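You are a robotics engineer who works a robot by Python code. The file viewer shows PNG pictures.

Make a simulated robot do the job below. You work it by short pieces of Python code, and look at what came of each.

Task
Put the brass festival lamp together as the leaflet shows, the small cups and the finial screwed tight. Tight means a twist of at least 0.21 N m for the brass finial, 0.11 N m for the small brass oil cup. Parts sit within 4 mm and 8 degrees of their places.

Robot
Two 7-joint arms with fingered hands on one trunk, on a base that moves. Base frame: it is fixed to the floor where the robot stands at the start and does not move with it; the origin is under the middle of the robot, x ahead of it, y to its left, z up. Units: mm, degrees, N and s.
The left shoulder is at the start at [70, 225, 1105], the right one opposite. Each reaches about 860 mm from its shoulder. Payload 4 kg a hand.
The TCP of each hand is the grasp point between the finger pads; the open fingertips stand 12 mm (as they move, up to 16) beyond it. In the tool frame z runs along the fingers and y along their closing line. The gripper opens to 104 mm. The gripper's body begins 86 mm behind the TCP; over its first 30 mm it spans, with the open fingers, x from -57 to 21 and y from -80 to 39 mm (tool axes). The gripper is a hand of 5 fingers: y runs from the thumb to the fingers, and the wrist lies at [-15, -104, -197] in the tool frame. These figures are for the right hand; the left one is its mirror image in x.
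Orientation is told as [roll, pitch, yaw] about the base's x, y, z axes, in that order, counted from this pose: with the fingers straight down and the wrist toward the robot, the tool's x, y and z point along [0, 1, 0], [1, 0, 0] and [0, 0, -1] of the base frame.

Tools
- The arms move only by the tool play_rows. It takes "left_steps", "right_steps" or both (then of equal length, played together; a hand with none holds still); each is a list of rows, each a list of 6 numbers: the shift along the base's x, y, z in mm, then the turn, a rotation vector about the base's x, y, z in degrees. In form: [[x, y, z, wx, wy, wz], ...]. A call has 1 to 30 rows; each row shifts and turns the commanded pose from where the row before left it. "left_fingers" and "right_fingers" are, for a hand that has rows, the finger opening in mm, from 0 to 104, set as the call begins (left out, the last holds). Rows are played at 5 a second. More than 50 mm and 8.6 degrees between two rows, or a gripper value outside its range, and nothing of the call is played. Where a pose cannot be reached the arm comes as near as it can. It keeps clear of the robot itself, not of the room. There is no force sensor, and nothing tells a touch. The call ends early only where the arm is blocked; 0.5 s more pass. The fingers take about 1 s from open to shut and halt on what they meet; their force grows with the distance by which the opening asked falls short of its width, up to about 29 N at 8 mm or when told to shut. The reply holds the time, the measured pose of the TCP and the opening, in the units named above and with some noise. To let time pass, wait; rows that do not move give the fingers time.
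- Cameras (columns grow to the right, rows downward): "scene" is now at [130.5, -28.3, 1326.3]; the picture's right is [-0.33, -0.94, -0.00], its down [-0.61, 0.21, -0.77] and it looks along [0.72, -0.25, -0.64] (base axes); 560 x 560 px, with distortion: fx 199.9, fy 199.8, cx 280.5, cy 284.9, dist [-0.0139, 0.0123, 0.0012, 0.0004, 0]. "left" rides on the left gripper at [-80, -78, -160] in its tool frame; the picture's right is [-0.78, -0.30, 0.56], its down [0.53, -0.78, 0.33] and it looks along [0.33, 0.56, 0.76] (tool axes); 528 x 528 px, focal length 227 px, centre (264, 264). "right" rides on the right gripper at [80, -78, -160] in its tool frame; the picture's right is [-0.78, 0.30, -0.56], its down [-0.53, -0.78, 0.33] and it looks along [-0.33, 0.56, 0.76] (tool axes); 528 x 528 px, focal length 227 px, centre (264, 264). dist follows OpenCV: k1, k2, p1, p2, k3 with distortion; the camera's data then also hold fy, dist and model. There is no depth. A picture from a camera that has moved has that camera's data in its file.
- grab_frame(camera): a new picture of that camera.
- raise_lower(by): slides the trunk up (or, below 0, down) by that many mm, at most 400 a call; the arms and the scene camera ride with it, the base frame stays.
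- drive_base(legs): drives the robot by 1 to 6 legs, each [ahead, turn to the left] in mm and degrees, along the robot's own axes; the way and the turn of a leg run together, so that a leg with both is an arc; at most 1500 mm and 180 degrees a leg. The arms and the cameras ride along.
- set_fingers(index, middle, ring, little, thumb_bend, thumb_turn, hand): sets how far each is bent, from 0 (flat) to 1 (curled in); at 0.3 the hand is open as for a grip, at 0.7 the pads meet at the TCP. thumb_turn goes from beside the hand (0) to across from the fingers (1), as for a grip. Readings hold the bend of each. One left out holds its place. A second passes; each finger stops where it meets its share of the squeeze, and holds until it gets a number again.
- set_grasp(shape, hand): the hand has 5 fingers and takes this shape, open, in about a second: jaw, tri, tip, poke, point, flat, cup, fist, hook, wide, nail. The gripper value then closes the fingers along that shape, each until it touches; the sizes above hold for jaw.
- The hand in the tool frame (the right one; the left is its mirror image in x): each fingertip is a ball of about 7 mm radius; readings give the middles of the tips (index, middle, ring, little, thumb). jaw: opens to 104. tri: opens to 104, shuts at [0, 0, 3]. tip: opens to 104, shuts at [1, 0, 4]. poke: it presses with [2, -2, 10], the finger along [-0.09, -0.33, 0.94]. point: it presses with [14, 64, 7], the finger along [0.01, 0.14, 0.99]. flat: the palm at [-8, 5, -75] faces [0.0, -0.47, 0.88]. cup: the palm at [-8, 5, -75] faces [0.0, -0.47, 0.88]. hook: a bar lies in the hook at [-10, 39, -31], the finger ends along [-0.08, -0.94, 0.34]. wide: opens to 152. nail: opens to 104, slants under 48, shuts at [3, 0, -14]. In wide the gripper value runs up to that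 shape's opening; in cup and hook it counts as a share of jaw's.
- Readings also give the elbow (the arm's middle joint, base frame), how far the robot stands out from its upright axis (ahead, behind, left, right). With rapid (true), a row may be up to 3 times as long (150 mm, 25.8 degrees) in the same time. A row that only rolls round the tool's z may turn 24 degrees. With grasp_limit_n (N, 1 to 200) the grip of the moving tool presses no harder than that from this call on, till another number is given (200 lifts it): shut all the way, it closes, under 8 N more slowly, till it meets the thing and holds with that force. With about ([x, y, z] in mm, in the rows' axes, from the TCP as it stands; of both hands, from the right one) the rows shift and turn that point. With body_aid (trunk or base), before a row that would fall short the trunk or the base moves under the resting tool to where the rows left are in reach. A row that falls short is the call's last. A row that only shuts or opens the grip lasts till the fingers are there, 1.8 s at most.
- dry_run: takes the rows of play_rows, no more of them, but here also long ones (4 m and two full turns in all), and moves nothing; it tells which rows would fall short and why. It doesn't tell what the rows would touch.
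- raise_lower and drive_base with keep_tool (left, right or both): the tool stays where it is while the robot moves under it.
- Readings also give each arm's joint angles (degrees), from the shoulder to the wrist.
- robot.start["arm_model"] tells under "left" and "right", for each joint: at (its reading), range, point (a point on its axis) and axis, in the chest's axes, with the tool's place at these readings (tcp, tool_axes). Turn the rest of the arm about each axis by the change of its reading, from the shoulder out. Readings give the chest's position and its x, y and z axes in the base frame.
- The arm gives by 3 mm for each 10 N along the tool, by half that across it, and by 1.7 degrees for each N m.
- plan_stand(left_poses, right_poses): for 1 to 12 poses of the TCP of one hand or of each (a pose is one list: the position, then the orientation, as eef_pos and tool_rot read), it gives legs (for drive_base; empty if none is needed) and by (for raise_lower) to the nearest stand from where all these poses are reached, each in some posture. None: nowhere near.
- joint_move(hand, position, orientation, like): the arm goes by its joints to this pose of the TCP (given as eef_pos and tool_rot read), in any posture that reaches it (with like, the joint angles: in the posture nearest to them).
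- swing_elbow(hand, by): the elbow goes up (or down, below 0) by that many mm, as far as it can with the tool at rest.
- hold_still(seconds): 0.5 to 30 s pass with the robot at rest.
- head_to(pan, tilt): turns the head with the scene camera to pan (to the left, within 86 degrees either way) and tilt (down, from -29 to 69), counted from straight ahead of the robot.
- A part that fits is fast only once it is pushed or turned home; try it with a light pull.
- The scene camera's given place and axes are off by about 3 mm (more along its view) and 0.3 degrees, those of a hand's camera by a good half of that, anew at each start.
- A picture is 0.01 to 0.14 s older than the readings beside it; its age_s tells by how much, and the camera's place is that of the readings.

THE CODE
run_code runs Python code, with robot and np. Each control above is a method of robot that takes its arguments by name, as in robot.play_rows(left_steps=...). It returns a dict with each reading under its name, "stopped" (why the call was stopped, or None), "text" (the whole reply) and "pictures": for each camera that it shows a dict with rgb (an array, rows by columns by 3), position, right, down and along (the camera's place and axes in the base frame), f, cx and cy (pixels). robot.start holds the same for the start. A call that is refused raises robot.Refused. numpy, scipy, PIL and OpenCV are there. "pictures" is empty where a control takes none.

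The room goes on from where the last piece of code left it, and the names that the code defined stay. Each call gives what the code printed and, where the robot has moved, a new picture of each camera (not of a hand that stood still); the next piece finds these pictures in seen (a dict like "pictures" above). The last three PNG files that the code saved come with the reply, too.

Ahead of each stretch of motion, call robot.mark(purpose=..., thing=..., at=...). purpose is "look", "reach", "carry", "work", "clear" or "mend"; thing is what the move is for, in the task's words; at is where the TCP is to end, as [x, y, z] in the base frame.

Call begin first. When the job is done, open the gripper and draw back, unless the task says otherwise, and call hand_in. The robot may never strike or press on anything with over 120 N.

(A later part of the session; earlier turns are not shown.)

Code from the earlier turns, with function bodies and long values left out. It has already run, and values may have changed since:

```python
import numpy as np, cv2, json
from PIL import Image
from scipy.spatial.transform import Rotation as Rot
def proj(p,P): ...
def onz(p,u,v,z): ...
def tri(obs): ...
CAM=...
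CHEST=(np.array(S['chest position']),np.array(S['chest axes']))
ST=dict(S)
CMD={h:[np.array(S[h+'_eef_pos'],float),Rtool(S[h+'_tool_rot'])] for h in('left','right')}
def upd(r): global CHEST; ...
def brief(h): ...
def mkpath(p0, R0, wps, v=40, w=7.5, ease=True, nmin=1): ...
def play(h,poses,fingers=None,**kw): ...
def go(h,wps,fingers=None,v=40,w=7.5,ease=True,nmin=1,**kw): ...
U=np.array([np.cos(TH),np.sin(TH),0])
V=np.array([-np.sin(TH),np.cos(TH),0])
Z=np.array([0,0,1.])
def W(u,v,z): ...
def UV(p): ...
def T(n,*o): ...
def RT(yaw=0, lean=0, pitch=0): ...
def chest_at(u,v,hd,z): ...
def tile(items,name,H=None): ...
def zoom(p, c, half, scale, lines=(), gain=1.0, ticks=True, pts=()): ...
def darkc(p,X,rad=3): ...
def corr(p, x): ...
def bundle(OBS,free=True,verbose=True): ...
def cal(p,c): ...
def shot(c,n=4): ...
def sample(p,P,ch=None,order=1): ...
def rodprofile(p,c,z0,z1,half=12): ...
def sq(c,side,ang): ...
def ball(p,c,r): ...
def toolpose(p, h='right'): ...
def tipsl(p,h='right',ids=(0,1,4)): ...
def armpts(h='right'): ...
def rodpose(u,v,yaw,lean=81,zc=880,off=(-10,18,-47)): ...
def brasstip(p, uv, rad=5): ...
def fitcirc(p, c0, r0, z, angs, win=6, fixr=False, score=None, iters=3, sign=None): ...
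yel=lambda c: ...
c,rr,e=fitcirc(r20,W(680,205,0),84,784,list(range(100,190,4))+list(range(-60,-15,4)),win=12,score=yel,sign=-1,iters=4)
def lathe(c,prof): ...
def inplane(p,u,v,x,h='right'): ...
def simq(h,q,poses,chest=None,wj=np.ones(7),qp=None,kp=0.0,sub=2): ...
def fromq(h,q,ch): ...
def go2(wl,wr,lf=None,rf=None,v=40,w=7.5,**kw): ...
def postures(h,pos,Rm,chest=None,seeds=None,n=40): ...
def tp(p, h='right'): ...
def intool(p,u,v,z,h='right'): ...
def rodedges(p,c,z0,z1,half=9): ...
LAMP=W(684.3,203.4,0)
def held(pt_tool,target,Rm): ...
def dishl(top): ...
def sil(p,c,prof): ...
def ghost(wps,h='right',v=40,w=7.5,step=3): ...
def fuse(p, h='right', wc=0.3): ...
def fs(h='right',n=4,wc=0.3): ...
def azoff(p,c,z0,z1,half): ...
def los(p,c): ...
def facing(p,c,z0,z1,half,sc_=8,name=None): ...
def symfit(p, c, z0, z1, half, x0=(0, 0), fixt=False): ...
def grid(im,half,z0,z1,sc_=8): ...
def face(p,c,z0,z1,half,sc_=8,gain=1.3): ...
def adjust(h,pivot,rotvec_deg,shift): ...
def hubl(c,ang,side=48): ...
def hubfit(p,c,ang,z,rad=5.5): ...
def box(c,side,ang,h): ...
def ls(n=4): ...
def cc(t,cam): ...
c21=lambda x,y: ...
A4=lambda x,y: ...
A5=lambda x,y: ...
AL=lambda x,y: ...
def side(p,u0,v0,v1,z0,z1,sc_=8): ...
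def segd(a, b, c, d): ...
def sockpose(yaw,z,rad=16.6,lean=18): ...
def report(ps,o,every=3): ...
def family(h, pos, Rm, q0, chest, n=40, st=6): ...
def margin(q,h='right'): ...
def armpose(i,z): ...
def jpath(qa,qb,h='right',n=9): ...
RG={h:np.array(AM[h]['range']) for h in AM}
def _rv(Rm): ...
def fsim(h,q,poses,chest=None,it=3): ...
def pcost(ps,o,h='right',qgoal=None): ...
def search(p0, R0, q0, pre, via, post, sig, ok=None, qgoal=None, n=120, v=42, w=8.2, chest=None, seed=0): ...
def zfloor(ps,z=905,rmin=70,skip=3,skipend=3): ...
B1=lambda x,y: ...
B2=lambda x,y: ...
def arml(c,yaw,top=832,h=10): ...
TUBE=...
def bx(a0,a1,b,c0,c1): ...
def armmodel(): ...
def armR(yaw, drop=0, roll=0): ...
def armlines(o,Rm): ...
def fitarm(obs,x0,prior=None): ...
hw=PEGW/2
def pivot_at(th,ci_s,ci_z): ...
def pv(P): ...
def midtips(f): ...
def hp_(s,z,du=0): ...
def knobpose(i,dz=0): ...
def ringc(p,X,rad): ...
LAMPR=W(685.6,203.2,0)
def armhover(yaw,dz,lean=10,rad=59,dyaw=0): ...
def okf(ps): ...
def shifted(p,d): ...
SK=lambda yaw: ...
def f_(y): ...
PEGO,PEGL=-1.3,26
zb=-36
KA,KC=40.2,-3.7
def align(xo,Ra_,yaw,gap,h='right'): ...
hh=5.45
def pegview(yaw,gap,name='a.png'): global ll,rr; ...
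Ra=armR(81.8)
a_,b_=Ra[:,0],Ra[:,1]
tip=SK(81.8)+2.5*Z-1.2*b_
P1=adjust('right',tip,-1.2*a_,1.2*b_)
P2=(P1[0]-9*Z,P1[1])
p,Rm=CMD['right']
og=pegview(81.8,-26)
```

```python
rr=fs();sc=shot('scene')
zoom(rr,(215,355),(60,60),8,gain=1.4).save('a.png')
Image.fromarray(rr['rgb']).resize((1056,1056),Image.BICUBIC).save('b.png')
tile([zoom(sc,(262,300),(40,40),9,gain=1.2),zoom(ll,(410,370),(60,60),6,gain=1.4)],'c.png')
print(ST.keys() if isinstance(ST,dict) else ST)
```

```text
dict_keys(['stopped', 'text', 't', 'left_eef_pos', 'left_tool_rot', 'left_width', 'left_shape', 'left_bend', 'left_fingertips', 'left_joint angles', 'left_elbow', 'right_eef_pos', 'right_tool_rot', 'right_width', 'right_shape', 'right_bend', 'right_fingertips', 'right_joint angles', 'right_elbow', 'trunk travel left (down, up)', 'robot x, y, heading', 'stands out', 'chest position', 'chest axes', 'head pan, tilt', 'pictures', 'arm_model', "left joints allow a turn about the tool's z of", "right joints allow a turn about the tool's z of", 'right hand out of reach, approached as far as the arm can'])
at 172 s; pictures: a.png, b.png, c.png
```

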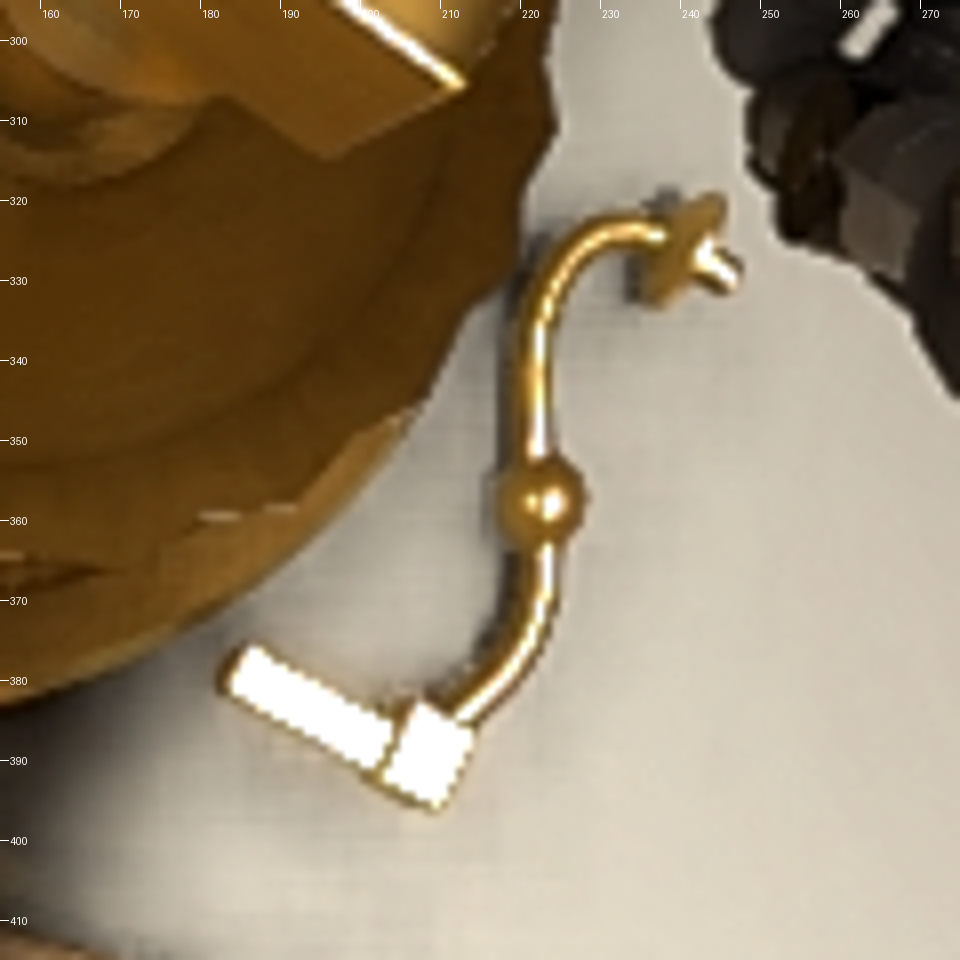

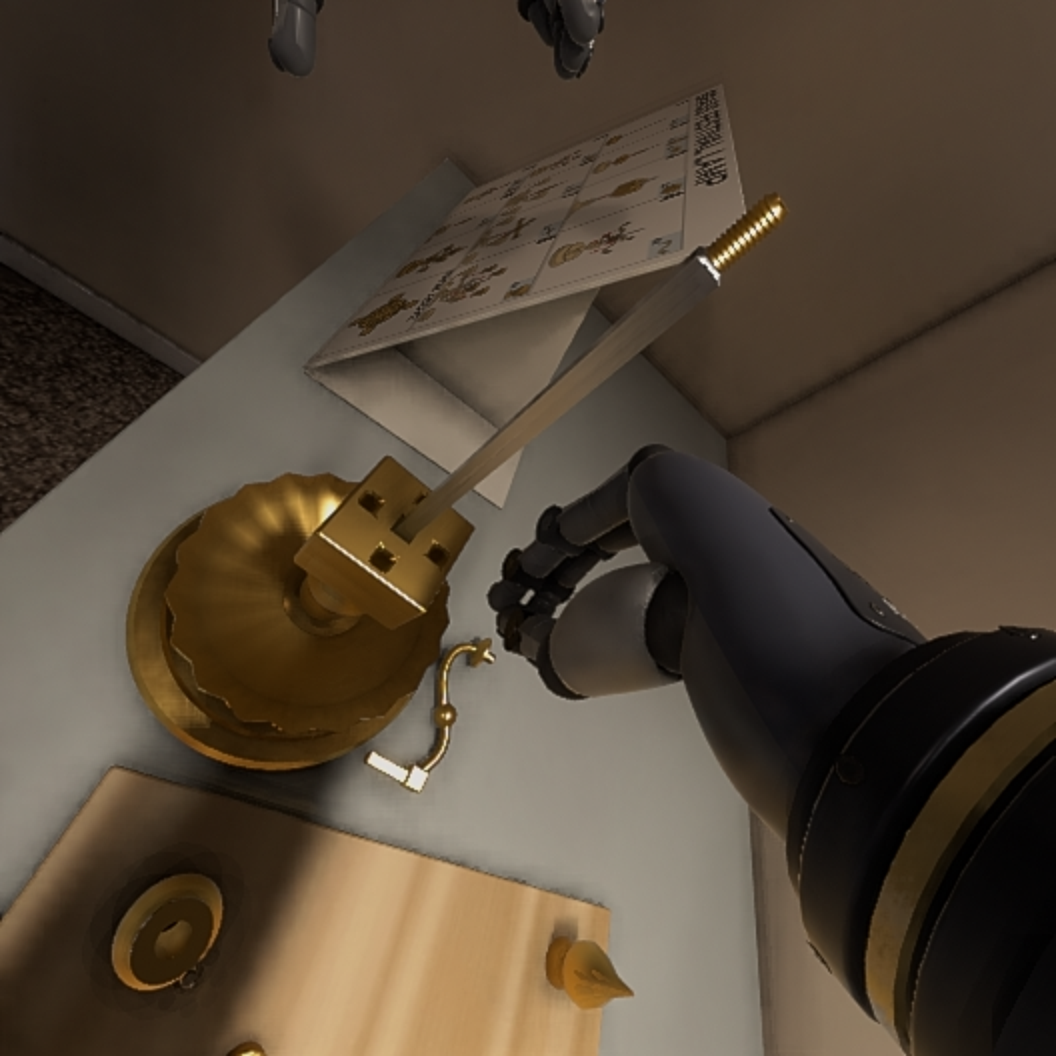

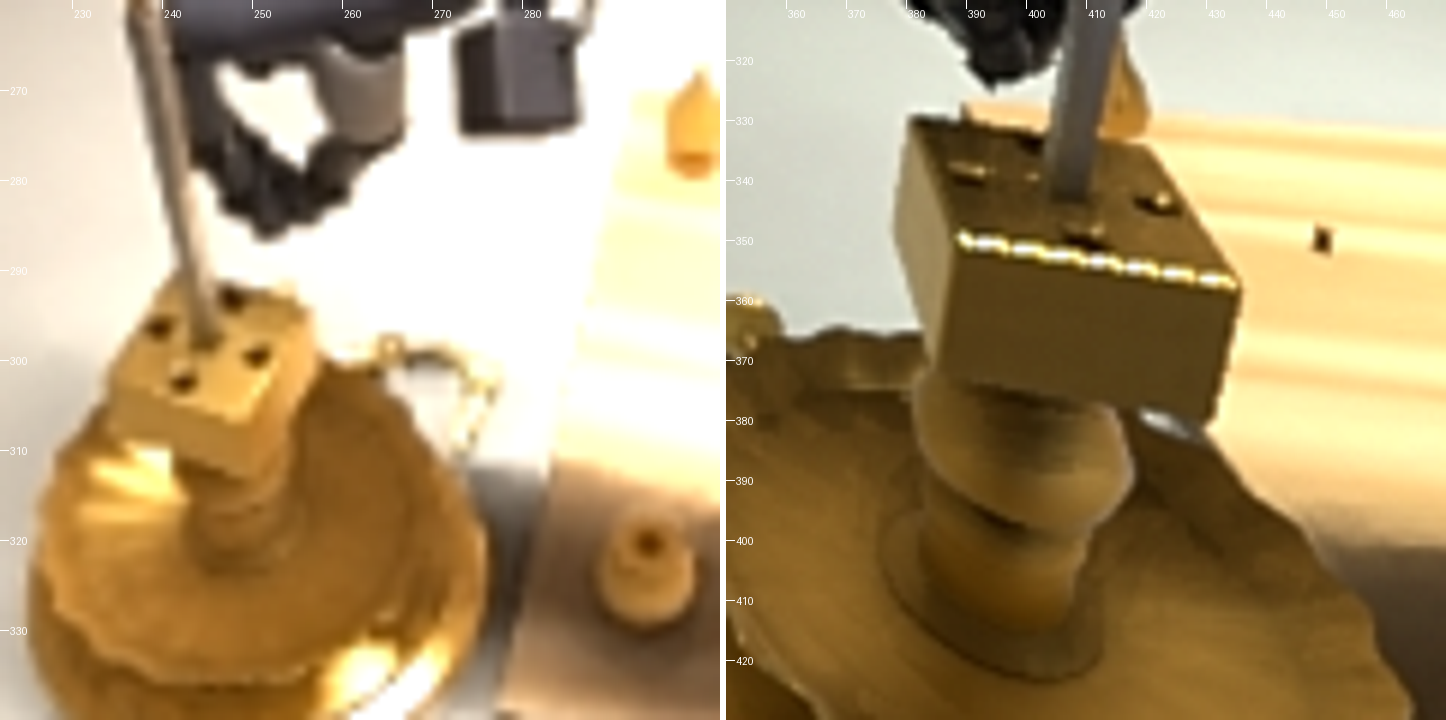

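```python
px={'knob':((222.6,357.6),791.5),'pegtip':((185,378),791),'pegroot':((203.5,387.8),792),'head':((208.3,389.7),795),'disc':((240.3,326.2),794),'pin':((246.5,329.7),794),'t1':((213,385),791),'t2':((219,378.5),791),'t3':((222.5,371),791),'t4':((223,364),791.5),'t5':((222.2,350),792),'t6':((222.2,340),792.5),'t7':((223.5,332),793),'t8':((227,326),793.5),'t9':((232,323.7),794),'t10':((237,324.3),794)}
PP={k:onz(rr,np.array(v[0]),v[1]) for k,v in px.items()}
for k,v in PP.items():print(k,UV(v),np.linalg.norm((v-LAMPR)[:2]).round())
c_=PP['pegroot']-PP['pegtip'];c_[2]=0;c_/=np.linalg.norm(c_);a_=np.cross(Z,c_)
print(c_@U,c_@V)
for k,v in PP.items():print(k,((v-PP['head'])@a_).round(1),((v-PP['head'])@c_-5).round(1))
print(TUBE)
print(ST['text'])
print(robot.start['arm_model']['right'])
```

```text
Traceback (most recent call last):
  File "code110", line 2, in <module>
    PP={k:onz(rr,np.array(v[0]),v[1]) for k,v in px.items()}
          ~~~^^^^^^^^^^^^^^^^^^^^^^^^
TypeError: onz() missing 1 required positional argument: 'z'
at 172 s; pictures: none, as the robot has not moved
```

```python
PP={k:onz(rr,*v[0],v[1]) for k,v in px.items()}
for k,v in PP.items():print(k,UV(v),np.linalg.norm((v-LAMPR)[:2]).round())
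c_=PP['pegroot']-PP['pegtip'];c_[2]=0;c_/=np.linalg.norm(c_);a_=np.cross(Z,c_)
print(c_@U,c_@V)
for k,v in PP.items():print(k,((v-PP['head'])@a_).round(1),((v-PP['head'])@c_-5).round(1))
print(TUBE)
print(ST['text'])
print(robot.start['arm_model']['right'])
```

```text
knob [789.9 178.7 791.5] 107.0
pegtip [752.5 142.2 791. ] 91.0
pegroot [778.1 139.1 792. ] 113.0
head [783.5 138.6 795. ] 117.0
disc [800.  227.1 794. ] 117.0
pin [811.6 226.7 794. ] 128.0
t1 [789.3 145.4 791. ] 119.0
t2 [794.4 154.5 791. ] 119.0
t3 [795.9 163.9 791. ] 117.0
t4 [793.3 171.7 791.5] 112.0
t5 [785.6 187.1 792. ] 101.0
t6 [780.7 198.7 792.5] 95.0
t7 [778.4 209.1 793. ] 93.0
t8 [780.2 218.6 793.5] 96.0
t9 [786.2 224.7 794. ] 103.0
t10 [794.  227.3 794. ] 111.0
0.9930741576582227 -0.11748922244789746
knob 40.6 -3.4
pegtip -0.1 -36.2
pegroot -0.1 -10.4
head 0.0 -5.0
disc 89.8 1.0
pin 90.8 12.5
t1 7.5 -0.0
t2 17.0 4.0
t3 26.6 4.4
t4 34.0 0.9
t5 48.4 -8.6
t6 59.4 -14.9
t7 69.3 -18.4
t8 79.0 -17.7
t9 85.8 -12.5
t10 89.3 -5.0
[[  5.    0.   -4.5]
 [ 11.    0.    0. ]
 [ 17.    0.    3.5]
 [ 23.    0.    4.3]
 [ 30.    0.    2.5]
 [ 40.    0.   -3. ]
 [ 50.    0.  -10.5]
 [ 60.    0.  -17. ]
 [ 70.    0.  -20.3]
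 [ 79.    0.  -19. ]
 [ 86.    0.  -13.5]
 [ 90.    0.   -6. ]
 [ 91.    0.    0. ]]
t: 171.7
left_eef_pos: [653.7, 238.6, 1003.5]
left_tool_rot: [-49.2, -37.4, 18.2]
left_width: 103.8
left_shape: jaw
left_bend: [0.3, 0.3, 0.3, 0.3, 0.3, 0.97]
left_fingertips: [[-6.4, 57.5, 2.2], [11.4, 58.9, 3.7], [28.0, 60.0, -0.4], [42.9, 57.0, -18.1], [0.0, -58.3, 1.8]]
left_joint angles: [9.2, 52.8, -21.0, 129.1, 42.5, -19.1, 49.3]
left_elbow: [175.5, 449.0, 957.6]
right_eef_pos: [766.2, 37.8, 929.3]
right_tool_rot: [-2.2, -4.5, 76.1]
right_width: 1.9
right_shape: tri
right_bend: [0.71, 0.71, 0.97, 0.98, 0.68, 1.0]
right_fingertips: [[8.2, 4.7, 2.4], [-9.1, 5.3, 2.8], [-25.8, -7.0, -58.2], [-36.0, -7.8, -63.9], [-0.2, -5.7, 1.7]]
right_joint angles: [48.1, 39.1, -42.6, 110.2, 64.5, -73.5, -4.0]
right_elbow: [644.0, -346.2, 992.7]
right joints allow a turn about the tool's z of: [80.0, -180.0]
trunk travel left (down, up): [-654.0, 286.0]
robot x, y, heading: [234.0, -50.0, 20.8]
stands out: [587.0, 270.0, 564.0, 502.0]
chest position: [232.1, -49.4, 1158.1]
chest axes: [[0.9341, 0.357, -0.0002], [-0.357, 0.9341, 0.0], [0.0002, 0.0001, 1.0]]
head pan, tilt: [-21.9, 47.9]
{'at': [32.79, 124.97, -28.85, 129.64, 102.25, -44.12, 26.43], 'range': [[-66.0, 170.0], [-23.0, 147.0], [-147.0, 147.0], [2.0, 144.0], [-164.0, 164.0], [-115.0, 115.0], [-172.0, 172.0]], 'point': [[69.8, -154.8, 0.1], [69.8, -224.8, 0.1], [39.1, -305.9, 47.8], [-13.6, -500.7, 162.0], [86.0, -486.1, 151.6], [282.0, -420.8, 109.9], [315.1, -420.8, 65.9]], 'axis': [[0.0, -1.0, 0.0002], [-0.8406, -0.0001, -0.5417], [-0.3105, -0.8193, 0.482], [0.0168, 0.5022, 0.8646], [0.93, 0.3097, -0.198], [0.3553, -0.8956, 0.2678], [0.6019, 0.0, -0.7986]], 'slides': [False, False, False, False, False, False, False], 'tcp': [386.5, -405.8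, -87.4], 'tool_axes': [[0.0002, 1.0, 0.0002], [1.0, -0.0002, 0.0001], [0.0001, 0.0002, -1.0]]}
at 172 s; pictures: none, as the robot has not moved
```

```python
print(CHEST, UV(CHEST[0]), CAM)
```

```text
(array([ 232.1,  -49.4, 1158.1]), array([[ 0.9,  0.4, -0. ],
       [-0.4,  0.9,  0. ],
       [ 0. ,  0. ,  1. ]])) [ 237.3   -0.9 1158.1] {'left': {'p': array([ -80.,  -78., -160.]), 'r': array([-0.8, -0.3,  0.6]), 'd': array([ 0.5, -0.8,  0.3]), 'a': array([0.3, 0.6, 0.8])}, 'right': {'p': array([  80.,  -78., -160.]), 'r': array([-0.8,  0.3, -0.6]), 'd': array([-0.5, -0.8,  0.3]), 'a': array([-0.3,  0.6,  0.8])}}
at 172 s; pictures: none, as the robot has not moved
```

```python
def gripR(s,gam=32):
    y=s*np.array([np.sin(np.radians(gam)),0,np.cos(np.radians(gam))]);z=np.array([0,-1.,0]);return np.stack([np.cross(y,z),y,z],1)
def knobat(yaw,gap): return SK(yaw)+(gap-zb)*Z+armR(yaw)@np.array([KA-PEGO,0,KC])
def allpost(h,pos,Rm,chest,n=40):
    out=[];rs=np.random.default_rng(2);rg=RG[h]
    for k in range(n):
        q0=np.array([rs.uniform(-10,110),rs.uniform(10,110),rs.uniform(-90,60),90,rs.uniform(-130,130),rs.choice([-50,50]),rs.uniform(-130,130)])
        q,pts,e=fsim(h,q0,[(pos,Rm)]*8,chest,it=4)[-1]
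        if e<1 and not any(np.abs(q-o[0]).max()<25 for o in out):out.append((q,pts))
    out.sort(key=lambda o:o[1][3][2]);return out
for s in(-1,1):
  for yaw in(261.8,171.8):
    for cz in(1160,1300):
        ch=chest_at(238,-1,32.6,cz);Rm=armR(yaw)@gripR(s);pos=knobat(yaw,-10)
        print('s',s,'yaw',yaw,'cz',cz)
        for q,pts in allpost('right',pos,Rm,ch,24):
            m=np.minimum(q-RG['right'][:,0],RG['right'][:,1]-q).min()
            if m>4:print('   ',q.round(),'elb',pts[3].round(),'wr',pts[5].round(),round(m))
```

```text
s -1 yaw 261.8 cz 1160
s -1 yaw 261.8 cz 1300
    [-19.   8. -23. 122.   4. -43. 138.] elb [ 366. -232.  984.] wr [ 533.   26. 1027.] 22
    [ 28.  43. -82. 122. 157.  54.  36.] elb [ 635. -263. 1077.] wr [ 533.   26. 1027.] 7
s -1 yaw 171.8 cz 1160
s -1 yaw 171.8 cz 1300
    [  68.  -18. -118.   56. -130.  111.  107.] elb [ 594.   98. 1177.] wr [ 508.  356. 1027.] 4
s 1 yaw 261.8 cz 1160
    [ -6.   1.  -1. 106. -60.  67.  51.] elb [ 411. -165.  830.] wr [667.   6. 866.] 24
    [  0.  27. -24. 106. -27.  48.  27.] elb [ 511. -262.  862.] wr [667.   6. 866.] 38
    [ 17.  44. -52. 106.  12.  45.  -5.] elb [ 605. -292.  926.] wr [667.   6. 866.] 38
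    [  41.   51.  -84.  106. -141.  -53.  153.] elb [ 673. -278.  991.] wr [667.   7. 866.] 19
    [ 45.  51. -90. 106.  43.  55. -30.] elb [ 683. -272. 1002.] wr [667.   6. 866.] 38
s 1 yaw 261.8 cz 1300
    [ -2.  -8.  11.  77. -66.  90.  33.] elb [ 401. -113.  972.] wr [667.   6. 866.] 15
    [  1.  17. -24.  77. -29.  70.  14.] elb [ 486. -217.  983.] wr [667.   6. 866.] 40
    [ 15.  32. -56.  77.   5.  66.  -8.] elb [ 576. -244. 1025.] wr [667.   6. 866.] 49
    [ 29.  37. -82.  77.  27.  69. -22.] elb [ 632. -232. 1061.] wr [667.   6. 866.] 46
s 1 yaw 171.8 cz 1160
    [   1.  -12.  -39.   90. -131.  -58.   62.] elb [390. -72. 841.] wr [489. 221. 866.] 11
    [  -1.  -15.  -36.   90.   45.   55. -115.] elb [375. -67. 844.] wr [489. 221. 866.] 8
    [  16.    1.  -59.   90. -105.  -77.   51.] elb [498. -88. 846.] wr [489. 221. 866.] 24
    [  41.    8.  -90.   90.  101.  104. -130.] elb [616. -58. 913.] wr [489. 221. 866.] 11
s 1 yaw 171.8 cz 1300
    [   5.  -14.  -35.   59. -140.  -75.   85.] elb [405. -52. 985.] wr [489. 221. 866.] 9
    [  18.   -3.  -65.   59. -107.  -90.   75.] elb [490. -63. 990.] wr [489. 221. 866.] 20
    [  33.   -0.  -94.   59.  102.  107. -105.] elb [ 557.  -37. 1023.] wr [489. 221. 866.] 8
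    [  35.   -1.  -97.   59.  -75. -109.   75.] elb [ 563.  -33. 1028.] wr [489. 221. 866.] 6
at 172 s; pictures: none, as the robot has not moved
```

```python
for q_ in[(57,385),(304,454),(180,417)]:print('board edge',UV(onz(rr,*q_,793)))
print('finial',UV(onz(rr,316,497,848)))
pg=PP['head']-12*c_;pg[2]=792.5
def tipp(pt,Rm): return (pt-Rm@np.array([1,0,3.1]),Rm)
R1=RT(83.3,25);R2=RT(-6.7,25)
pe=W(835,178,792.5)
w1=[tipp(W(790,155,890),RT(85,20)),tipp(pg+25*Z+5*U,R1)]
ps,o=ghost(w1+[tipp(pg,R1),tipp(pg+18*U,RT(73,25)),tipp(pe,R2)])
report(ps,o,3)
q1=o[-1][0]
kn=W(873,160,792)
Rf=armR(261.8)@gripR(-1);pf=knobat(261.8,8)
ps2=mkpath(*tipp(pe,R2),[tipp(pe+50*Z,RT(5,22)),(kn+70*Z,RT(115,0)),(kn,RT(115,0))]);o2=fsim('right',q1,ps2);report(ps2,o2,4)
q2=o2[-1][0]
```

```text
board edge [646.1 103.7 793. ]
board edge [955.1 105.2 793. ]
board edge [763.  106.2 793. ]
finial [921.2  72.6 848. ]
rows 19 maxerr 0.0 margin [ 89.5  47.6 105.4  37.4  76.   37.4  88.9] min|J6| 53.0 elbow zmin 887 end [ 23.9  24.6 -32.6 102.3   3.5 -77.   83.1] [ 603.4 -184.8  886.7]
[750. 188. 922.] yaw 87 [ 48.  40. -42. 107.  69. -74.  -6.] elb [ 698. -210.  993.] fore-rod 160 cam-rod 101 e 0.0
[789. 152. 877.] yaw 85 [ 46.  39. -38.  86.  87. -78. -18.] elb [ 694. -212.  988.] fore-rod 243 cam-rod 151 e 0.0
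[784. 140. 795.] yaw 77 [ 36.  40. -38.  83.  86. -68. -19.] elb [ 668. -230.  956.] fore-rod 254 cam-rod 159 e 0.0
[801. 147. 795.] yaw 55 [ 31.  43. -37.  92.  71. -56.   8.] elb [ 655. -255.  952.] fore-rod 240 cam-rod 136 e 0.0
[813. 157. 795.] yaw 33 [ 27.  41. -35. 100.  46. -55.  41.] elb [ 639. -257.  936.] fore-rod 208 cam-rod 105 e 0.0
[825. 167. 795.] yaw 12 [ 24.  33. -33. 103.  20. -65.  68.] elb [ 619. -227.  907.] fore-rod 162 cam-rod 79 e 0.0
[835. 176. 795.] yaw -7 [ 24.  25. -33. 102.   4. -77.  83.] elb [ 603. -185.  887.] fore-rod 117 cam-rod 75 e 0.0
[835. 176. 795.] yaw -7 [ 24.  25. -33. 102.   4. -77.  83.] elb [ 603. -185.  887.] fore-rod 117 cam-rod 75 e 0.0
[835. 176. 810.] yaw -3 [ 26.  26. -32. 104.   7. -78.  79.] elb [ 613. -188.  894.] fore-rod 123 cam-rod 75 e 0.0
[842. 173. 848.] yaw 25 [ 32.  35. -33. 103.  31. -68.  51.] elb [ 652. -219.  935.] fore-rod 172 cam-rod 81 e 0.0
[852. 169. 852.] yaw 53 [ 39.  41. -38.  94.  57. -60.  14.] elb [ 677. -230.  969.] fore-rod 218 cam-rod 114 e 0.0
[862. 165. 857.] yaw 82 [ 48.  39. -41.  81.  78. -66. -26.] elb [ 698. -206.  992.] fore-rod 255 cam-rod 158 e 0.0
[871. 161. 861.] yaw 110 [ 57.  33. -44.  65.  87. -81. -60.] elb [ 716. -161. 1016.] fore-rod 270 cam-rod 203 e 0.0
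[873. 160. 792.] yaw 115 [ 54.  29. -46.  56.  86. -78. -72.] elb [ 707. -143.  998.] fore-rod 266 cam-rod 210 e 0.0
at 172 s; pictures: none, as the robot has not moved
```

```python
def gsearch(p0,R0,q0,pre,via,post,sig,ok=None,n=120,v=42,w=8.2,chest=None,seed=0,h='right',qgoal=None):
    # via: list of (pos,R); perturbs position and rotation
    rs=np.random.default_rng(seed);x=np.zeros((len(via),6))
    def ev(x):
        wps=list(pre)+[(p+d[:3],Rot.from_rotvec(np.radians(d[3:])).as_matrix()@Rm) for (p,Rm),d in zip(via,x)]+list(post);ps=mkpath(p0,R0,wps,v,w)
        o=fsim(h,q0,ps,chest);return pcost(ps,o,h,qgoal)+(ok(ps,o) if ok else 0),wps,ps,o
    best=ev(x);sg=np.array([sig[0]]*3+[sig[1]]*3)
    for k in range(n):
        y=x+rs.normal(0,1,x.shape)*sg*(1-0.7*k/n)*(rs.random(x.shape)<0.5);b=ev(y)
        if b[0]<best[0]:best,x=b,y
    print('cost',round(best[0],1),'rows',len(best[2]));return best[1:]
def ok1(ps,o):
    P=np.array([p for p,_ in ps])[2:-4]
    return np.clip(930-P[:,2],0,None).sum()*2+np.clip(150-np.linalg.norm((P-LAMP)[:,:2],axis=1),0,None).sum()*2
for cz in(1300,1360):
    ch=chest_at(238,-1,32.6,cz);p0=kn+(cz-1160)*Z
    wps,ps3,o3=gsearch(p0,RT(115,0),q2,[],[(W(760,40,990),RT(30,45))],[(pf-70*V+25*Z,Rf),(pf,Rf)],(30,15),ok1,n=80,chest=ch)
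    report(ps3,o3,3)
```

```text
cost 88.4 rows 27
[867. 153. 932.] yaw 111 [ 52.  31. -45.  59.  87. -76. -68.] elb [ 704. -158. 1134.] fore-rod 277 cam-rod 210 e 0.0
[833. 112. 933.] yaw 89 [ 39.  42. -38.  78.  90. -66. -42.] elb [ 676. -241. 1113.] fore-rod 297 cam-rod 212 e 0.0
[799.  71. 935.] yaw 66 [ 23.  53. -32.  94.  91. -52. -17.] elb [ 638. -319. 1118.] fore-rod 318 cam-rod 227 e 0.0
[765.  30. 936.] yaw 43 [  5.  66. -27. 108.  85. -33.  12.] elb [ 603. -387. 1158.] fore-rod 347 cam-rod 251 e 0.0
[730. -11. 937.] yaw 22 [-24.  75. -11. 120.  55. -19.  64.] elb [ 574. -430. 1212.] fore-rod 380 cam-rod 282 e 0.0
[696. -52. 938.] yaw 1 [-51.  58.  15. 130.  39. -30.  87.] elb [ 472. -456. 1179.] fore-rod 413 cam-rod 320 e 0.1
[662. -89. 940.] yaw -20 [-59.  40.  22. 138.  34. -41.  98.] elb [ 364. -444. 1154.] fore-rod 441 cam-rod 360 e 0.0
[644.  32. 966.] yaw -19 [-39.  26.   4. 140.  28. -50. 112.] elb [ 352. -367. 1057.] fore-rod 362 cam-rod 298 e 0.1
[628. 153. 985.] yaw -8 [-28.   4. -11. 134.  17. -49. 121.] elb [ 312. -242. 1000.] fore-rod 281 cam-rod 220 e 0.1
[628. 211. 964.] yaw -8 [-22.  -4. -16. 125.  10. -48. 120.] elb [ 314. -187.  988.] fore-rod 233 cam-rod 163 e 0.0
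cost 102.1 rows 28
[866. 152. 992.] yaw 111 [ 52.  31. -45.  60.  87. -76. -67.] elb [ 703. -160. 1193.] fore-rod 293 cam-rod 222 e 0.0
[827. 106. 990.] yaw 89 [ 37.  44. -39.  81.  88. -64. -41.] elb [ 672. -252. 1173.] fore-rod 305 cam-rod 224 e 0.0
[788.  60. 988.] yaw 66 [ 20.  56. -33.  99.  87. -49. -15.] elb [ 631. -336. 1186.] fore-rod 325 cam-rod 240 e 0.0
[748.  13. 986.] yaw 44 [ -1.  70. -26. 113.  75. -29.  20.] elb [ 597. -402. 1237.] fore-rod 357 cam-rod 267 e 0.1
[709. -33. 985.] yaw 22 [-38.  73.  -0. 125.  40. -22.  71.] elb [ 551. -442. 1272.] fore-rod 395 cam-rod 301 e 0.1
[670. -79. 983.] yaw 0 [-58.  52.  18. 134.  32. -33.  82.] elb [ 430. -460. 1239.] fore-rod 435 cam-rod 341 e 0.0
[ 635. -104.  982.] yaw -19 [-62.  35.  21. 139.  29. -40.  92.] elb [ 333. -440. 1220.] fore-rod 458 cam-rod 372 e 0.0
[632.   6. 985.] yaw -19 [-44.  24.   5. 136.  28. -45. 102.] elb [ 329. -373. 1130.] fore-rod 384 cam-rod 315 e 0.0
[629. 117. 989.] yaw -12 [-33.   7.  -6. 128.  26. -42. 109.] elb [ 303. -271. 1073.] fore-rod 307 cam-rod 248 e 0.0
[628. 211. 964.] yaw -8 [-24.  -6. -12. 115.  17. -38. 110.] elb [ 301. -180. 1052.] fore-rod 233 cam-rod 163 e 0.0
[628. 211. 964.] yaw -8 [-24.  -6. -12. 115.  17. -38. 110.] elb [ 301. -180. 1052.] fore-rod 233 cam-rod 163 e 0.0
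at 172 s; pictures: none, as the robot has not moved
```

```python
rrA=rr
robot.mark(purpose='mend',thing='S-arm',at=w1[-1][0].round().tolist())
upd(robot.set_grasp(shape='tip',hand='right'))
go('right',w1,fingers=22)
rr=fs()
kA=tri([(rrA,222.6,357.6),(rr,*proj(rr,PP['knob']))])
Ro_=np.stack([a_,Z,c_],1);oo=PP['head']+5*c_;oo[2]=790.5
zoom(rr,pg+10*Z,(75,60),7,gain=1.4,lines=armlines(oo,Ro_)+[(l,1) for l in tipsl(rr,ids=(0,4))]).save('a.png')
```

```text
right t 175.2 pos [790.8, -21.4, 818.8] rot [24.8, -0.3, 71.8] w 27.4 q [39.2, 38.7, -37.2, 82.7, 87.8, -73.7, -22.4] err [-0.1  1.  -1.1] [ 0.2 -0.3  0.3] stopped None
at 175 s; pictures: scene, right, a.png
```

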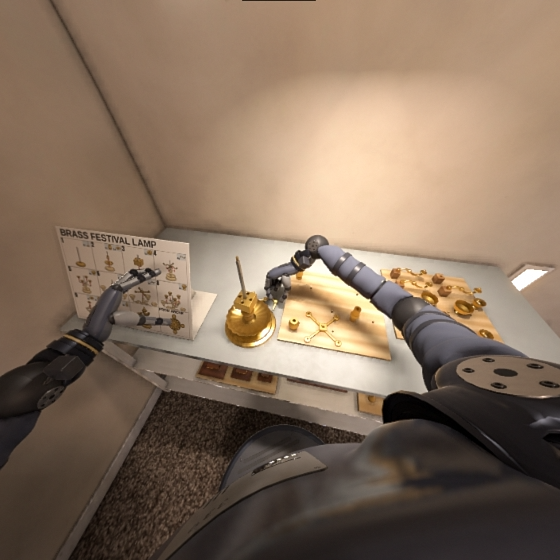

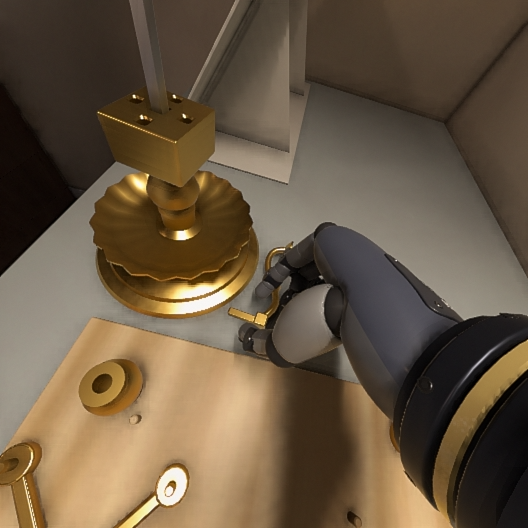

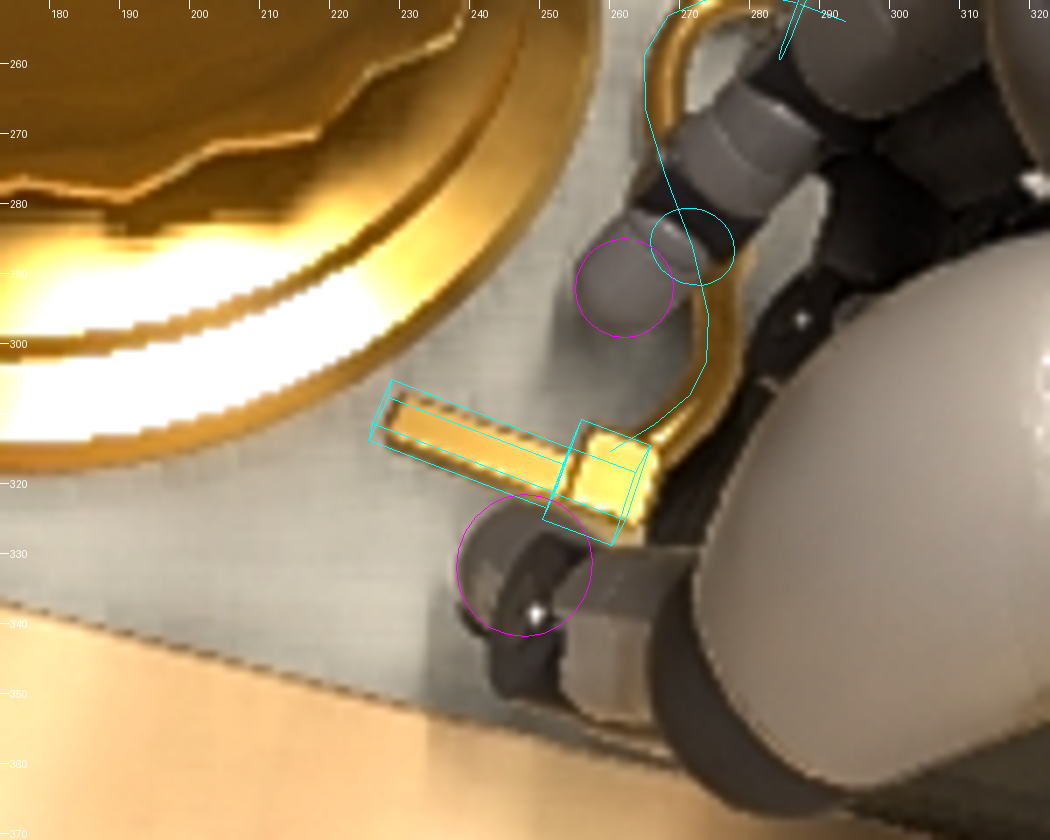

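```python
Xh=T('head',(rrA,208.4,389.3),(rr,260.5,318.7));Xt=T('tip',(rrA,185.4,378),(rr,229.7,310))
print(UV(onz(rr,260.5,318.7,796)),UV(onz(rr,229.7,310,793.5)))
pm,Rm=rr['tool']
for i in range(5):print(UV(pm+Rm@ST['right_fingertips'][i]))
print(UV(pg))
```

```text
head [785.1 139.7 791.8] [[0.2, -0.2], [-0.2, 0.2]]
tip [754.6 142.9 786.2] [[-0.0, 0.0], [0.0, -0.0]]
[784.9 138.4 796. ] [754.9 140.  793.5]
[779.4 155.  816.8]
[806.9 132.9 858.9]
[824.3 127.8 859.5]
[836.3 125.4 860.3]
[775.1 117.3 817. ]
[771.6 140.  792.5]
at 175 s; pictures: none, as the robot has not moved
```

```python
pg=W(773,139.8,792.3)
robot.mark(purpose='mend',thing='S-arm',at=tipp(pg,R1)[0].round().tolist())
go('right',[(*tipp(pg,R1),9)],fingers=20)
play('right',[tuple(CMD['right'])],fingers=0,grasp_limit_n=10);brief('right')
rr=fs();print(ST['right_fingertips'])
zoom(rr,pg+10*Z,(75,60),7,gain=1.4,lines=armlines(oo+1.5*U,Ro_)+[(l,1) for l in tipsl(rr,ids=(0,4))]).save('a.png')
```

```text
right t 176.2 pos [787.4, -21.4, 796.1] rot [24.7, -0.2, 71.7] w 19.0 q [37.9, 38.5, -39.0, 81.1, 88.0, -71.0, -24.7] err [0.  0.5 1.4] [ 0.1 -0.3  0.2] stopped None
right t 177.5 pos [788.0, -22.5, 797.1] rot [24.7, -0.2, 71.7] w 1.5 q [37.9, 38.6, -38.9, 81.2, 88.0, -71.0, -24.6] err [ 0.6 -0.6  2.4] [ 0.1 -0.3  0.2] stopped None
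[[2.1, 6.4, 2.8], [-8.8, -3.0, -49.8], [-24.6, -7.1, -56.6], [-36.6, -8.1, -64.3], [1.2, -5.6, 2.2]]
at 177 s; pictures: scene, right, a.png
```

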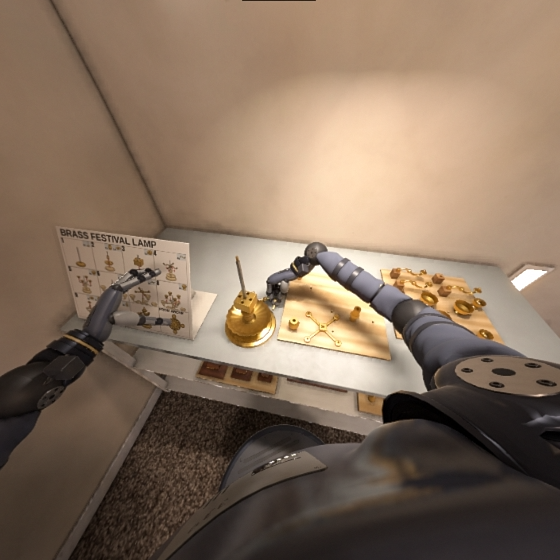

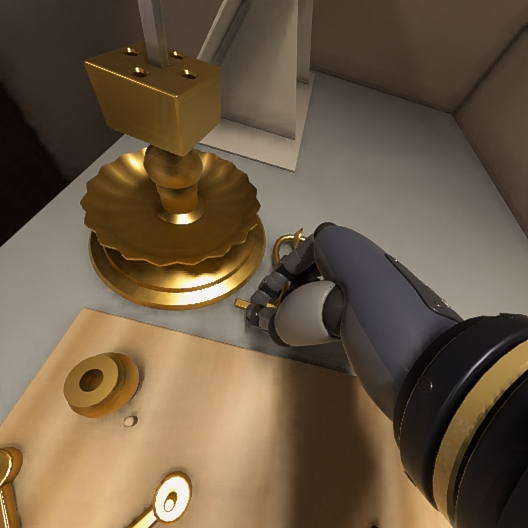

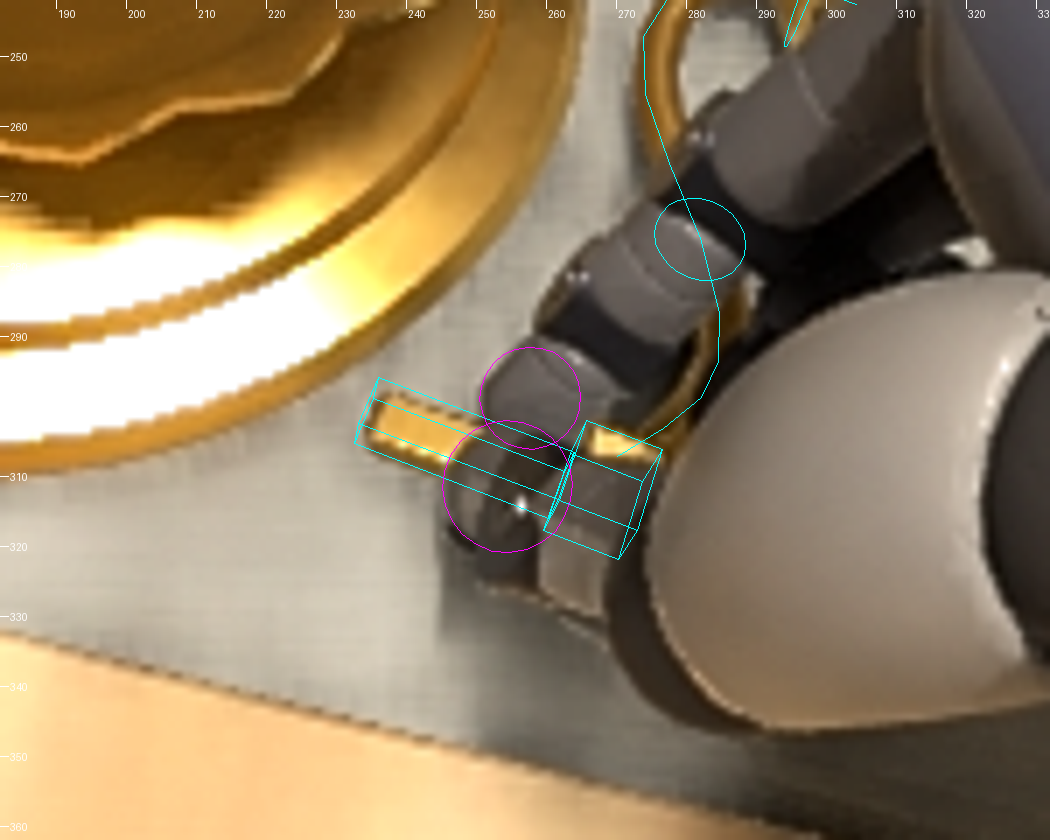

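```python
play('right',[tuple(CMD['right'])],fingers=17)
pg=W(773,140.6,787.5)
go('right',[(*tipp(pg,R1),3)],ease=False)
rr=fs();pm,Rm=rr['tool']
for i in(0,4):print(UV(pm+Rm@ST['right_fingertips'][i]))
zoom(rr,pg+10*Z,(50,40),10,gain=1.4,lines=[(l,1) for l in tipsl(rr,ids=(0,4))]).save('a.png')
```

```text
right t 179.3 pos [788.0, -21.3, 792.7] rot [24.6, -0.2, 71.7] w 16.2 q [37.8, 38.3, -39.0, 80.8, 87.9, -70.8, -25.0] err [ 0.5 -0.2  2.8] [ 0.1 -0.4  0.2] stopped None
[775.  154.4 788.2]
[771.3 123.3 789.5]
at 179 s; pictures: scene, right, a.png
```

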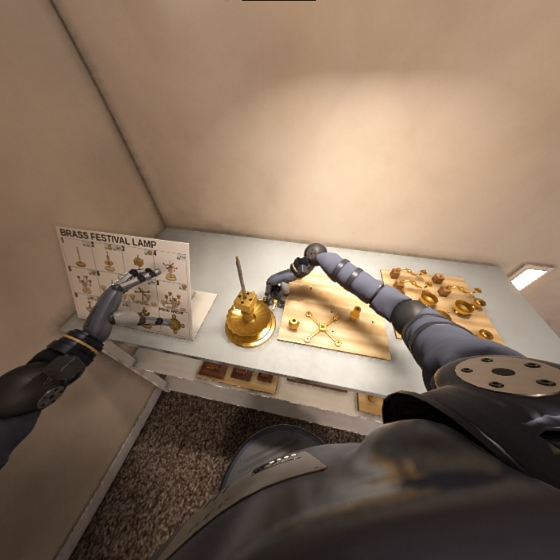

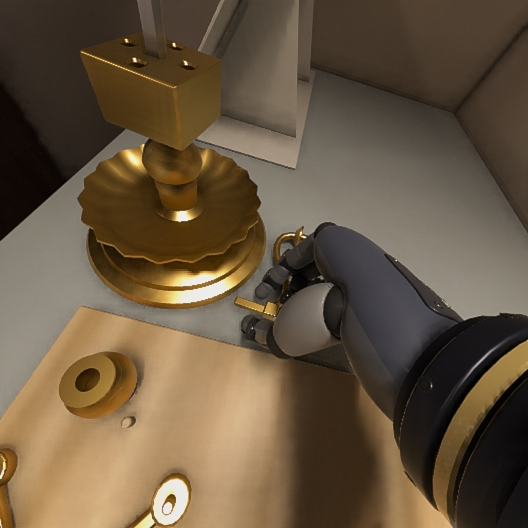

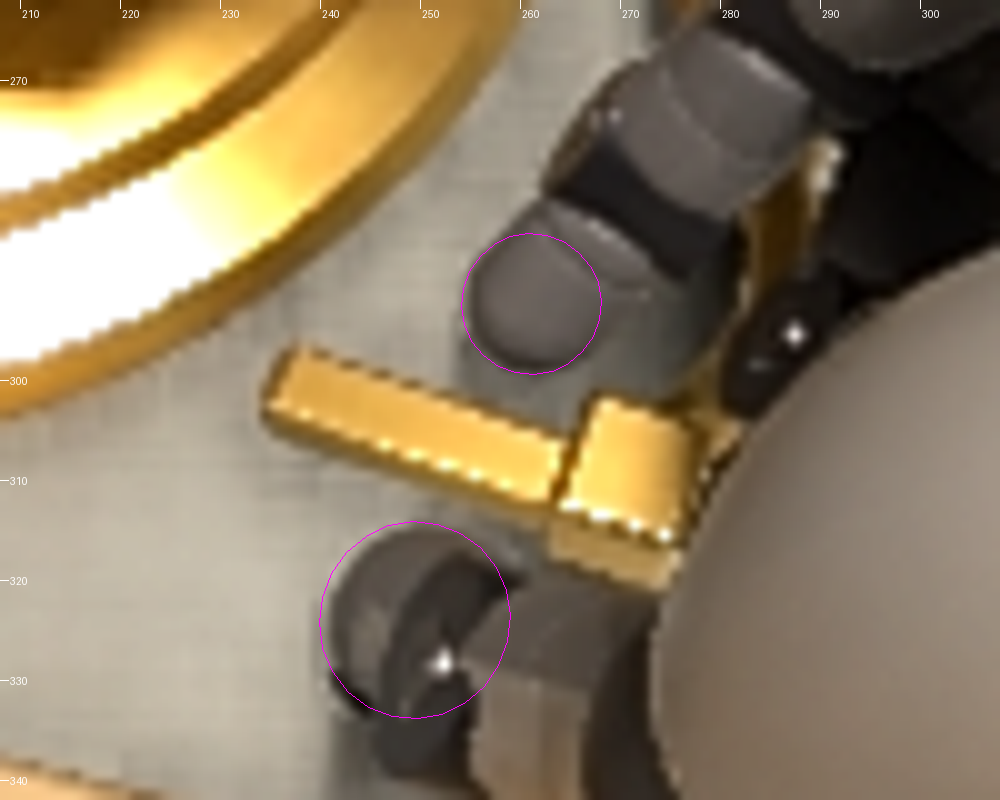

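```python
play('right',[tuple(CMD['right'])],fingers=0,grasp_limit_n=8);brief('right')
rr=fs();print(ST['right_fingertips']);pm,Rm=rr['tool']
for i in(0,4):print(UV(pm+Rm@ST['right_fingertips'][i]))
zoom(rr,pg+10*Z,(50,40),10,gain=1.4,lines=[(l,1) for l in tipsl(rr,ids=(0,4))]).save('a.png')
```

```text
right t 180.4 pos [789.2, -20.7, 792.7] rot [24.7, -0.2, 71.7] w 0.0 q [37.7, 38.3, -39.0, 80.8, 87.9, -70.7, -25.0] err [1.7 0.4 2.8] [ 0.1 -0.3  0.2] stopped None
[[1.5, 6.5, 5.0], [-9.1, -4.6, -48.7], [-25.0, -7.0, -57.1], [-35.2, -8.3, -63.6], [0.7, -11.8, 2.4]]
[773.2 147.9 788.2]
[772.9 129.5 790.2]
at 180 s; pictures: scene, right, a.png
```

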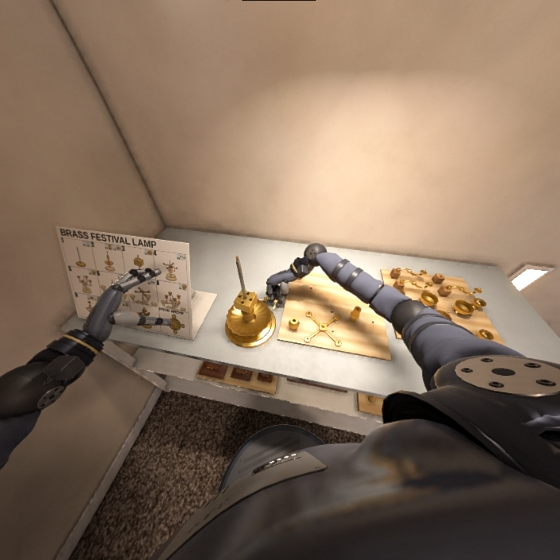

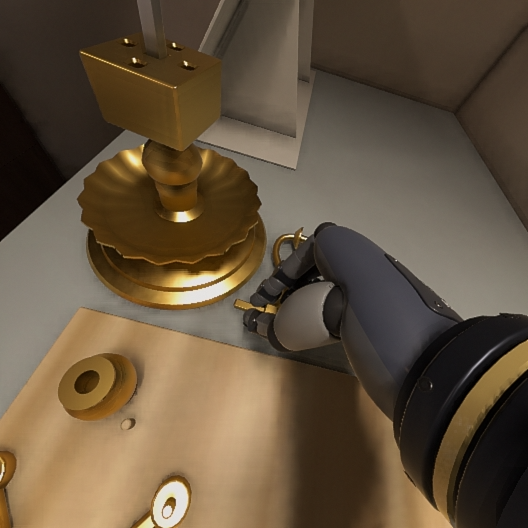

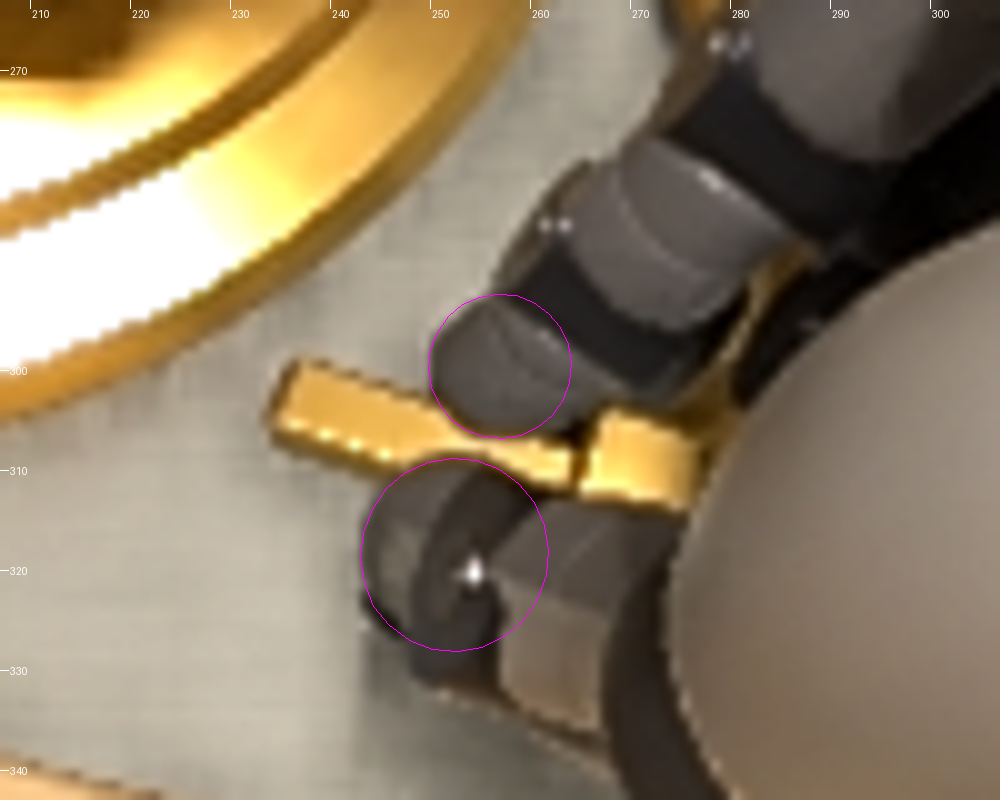

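```python
tile([zoom(rrA,(200,385),(22,16),18,gain=0.9),zoom(rr,(256,306),(28,16),14,gain=1.0)],'a.png')
tile([zoom(rrA,(236,327),(16,14),18,gain=1.2),zoom(rr,(292,240),(22,18),14,gain=1.4)],'b.png')
print(UV(rrA['position']),UV(rr['position']))
```

```text
[ 652.4  106.  1079.5] [761.4  62.8 971.9]
at 180 s; pictures: a.png, b.png
```

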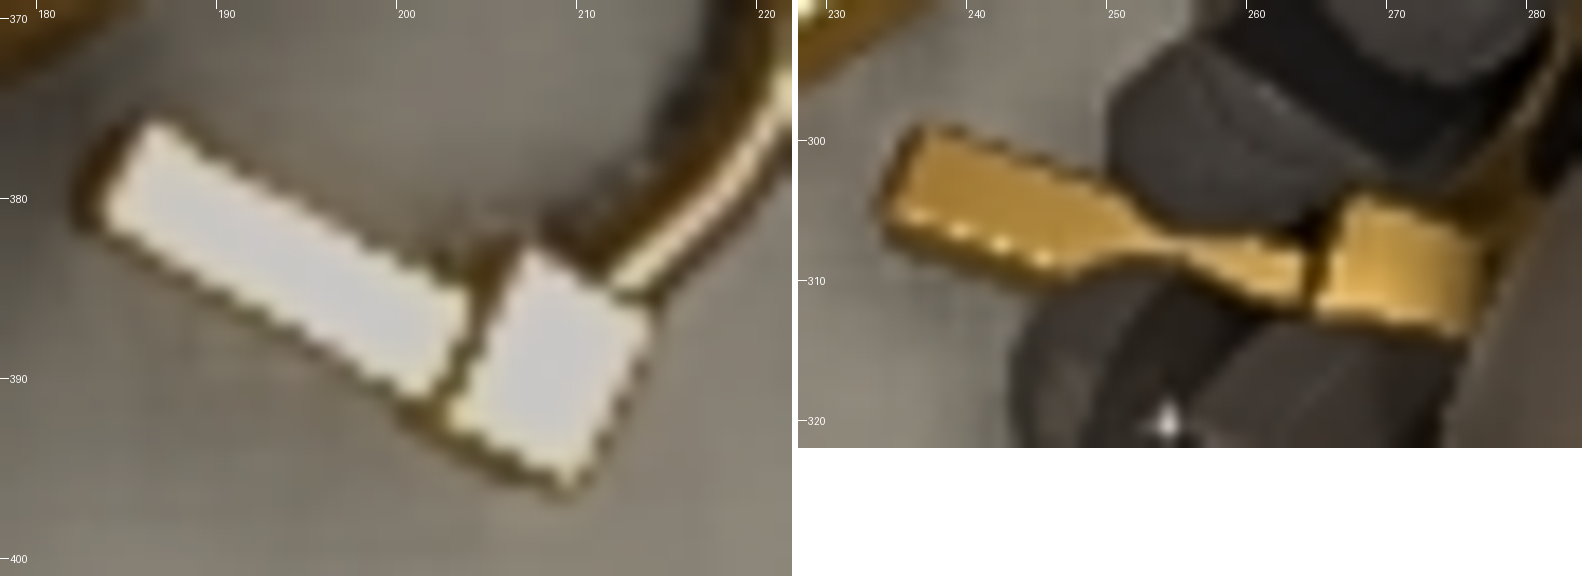

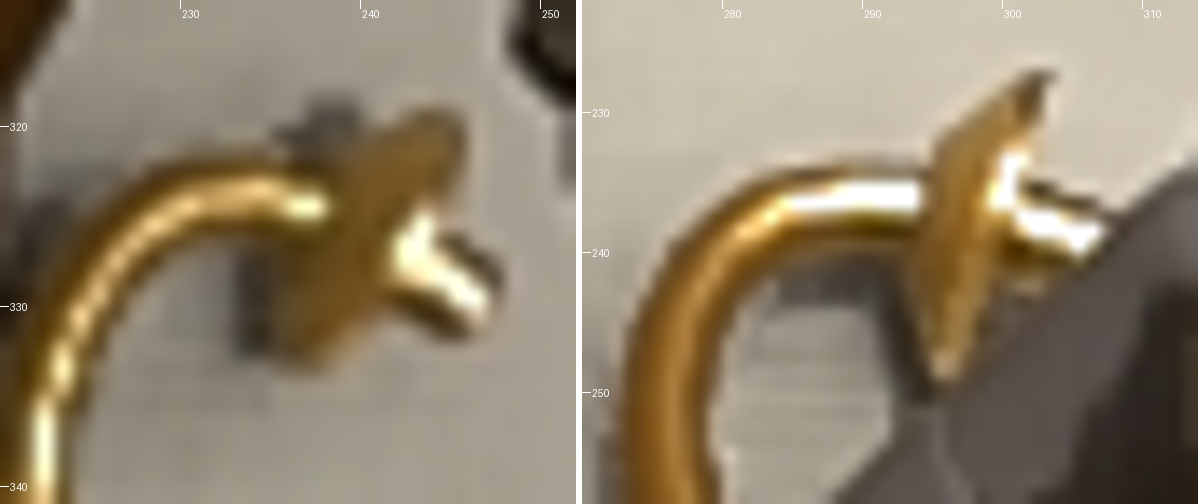

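```python
pe=W(835,178,788.5)
robot.mark(purpose='mend',thing='S-arm',at=tipp(pe,R2)[0].round().tolist())
go('right',[tipp(W(791,141,788),RT(73,25)),tipp(pe,R2)],fingers=0,grasp_limit_n=10,w=6.5)
rr=fs();print(ST['right_fingertips'])
zoom(rr,pe+10*Z,(90,70),6,gain=1.4,lines=[(l,1) for l in tipsl(rr,ids=(0,4))]).save('a.png')
```

```text
right t 183.9 pos [852.8, 1.6, 796.5] rot [25.4, -0.3, -18.3] w 0.0 q [22.9, 23.7, -31.3, 102.5, 2.6, -76.5, 81.9] err [-0.3  0.2  5.6] [ 0.3 -0.4  0.2] stopped None
[[2.2, 3.2, 4.0], [-9.0, -3.6, -54.7], [-25.1, -5.4, -61.8], [-35.5, -6.8, -66.5], [1.3, -5.9, 3.1]]
at 184 s; pictures: scene, right, a.png
```

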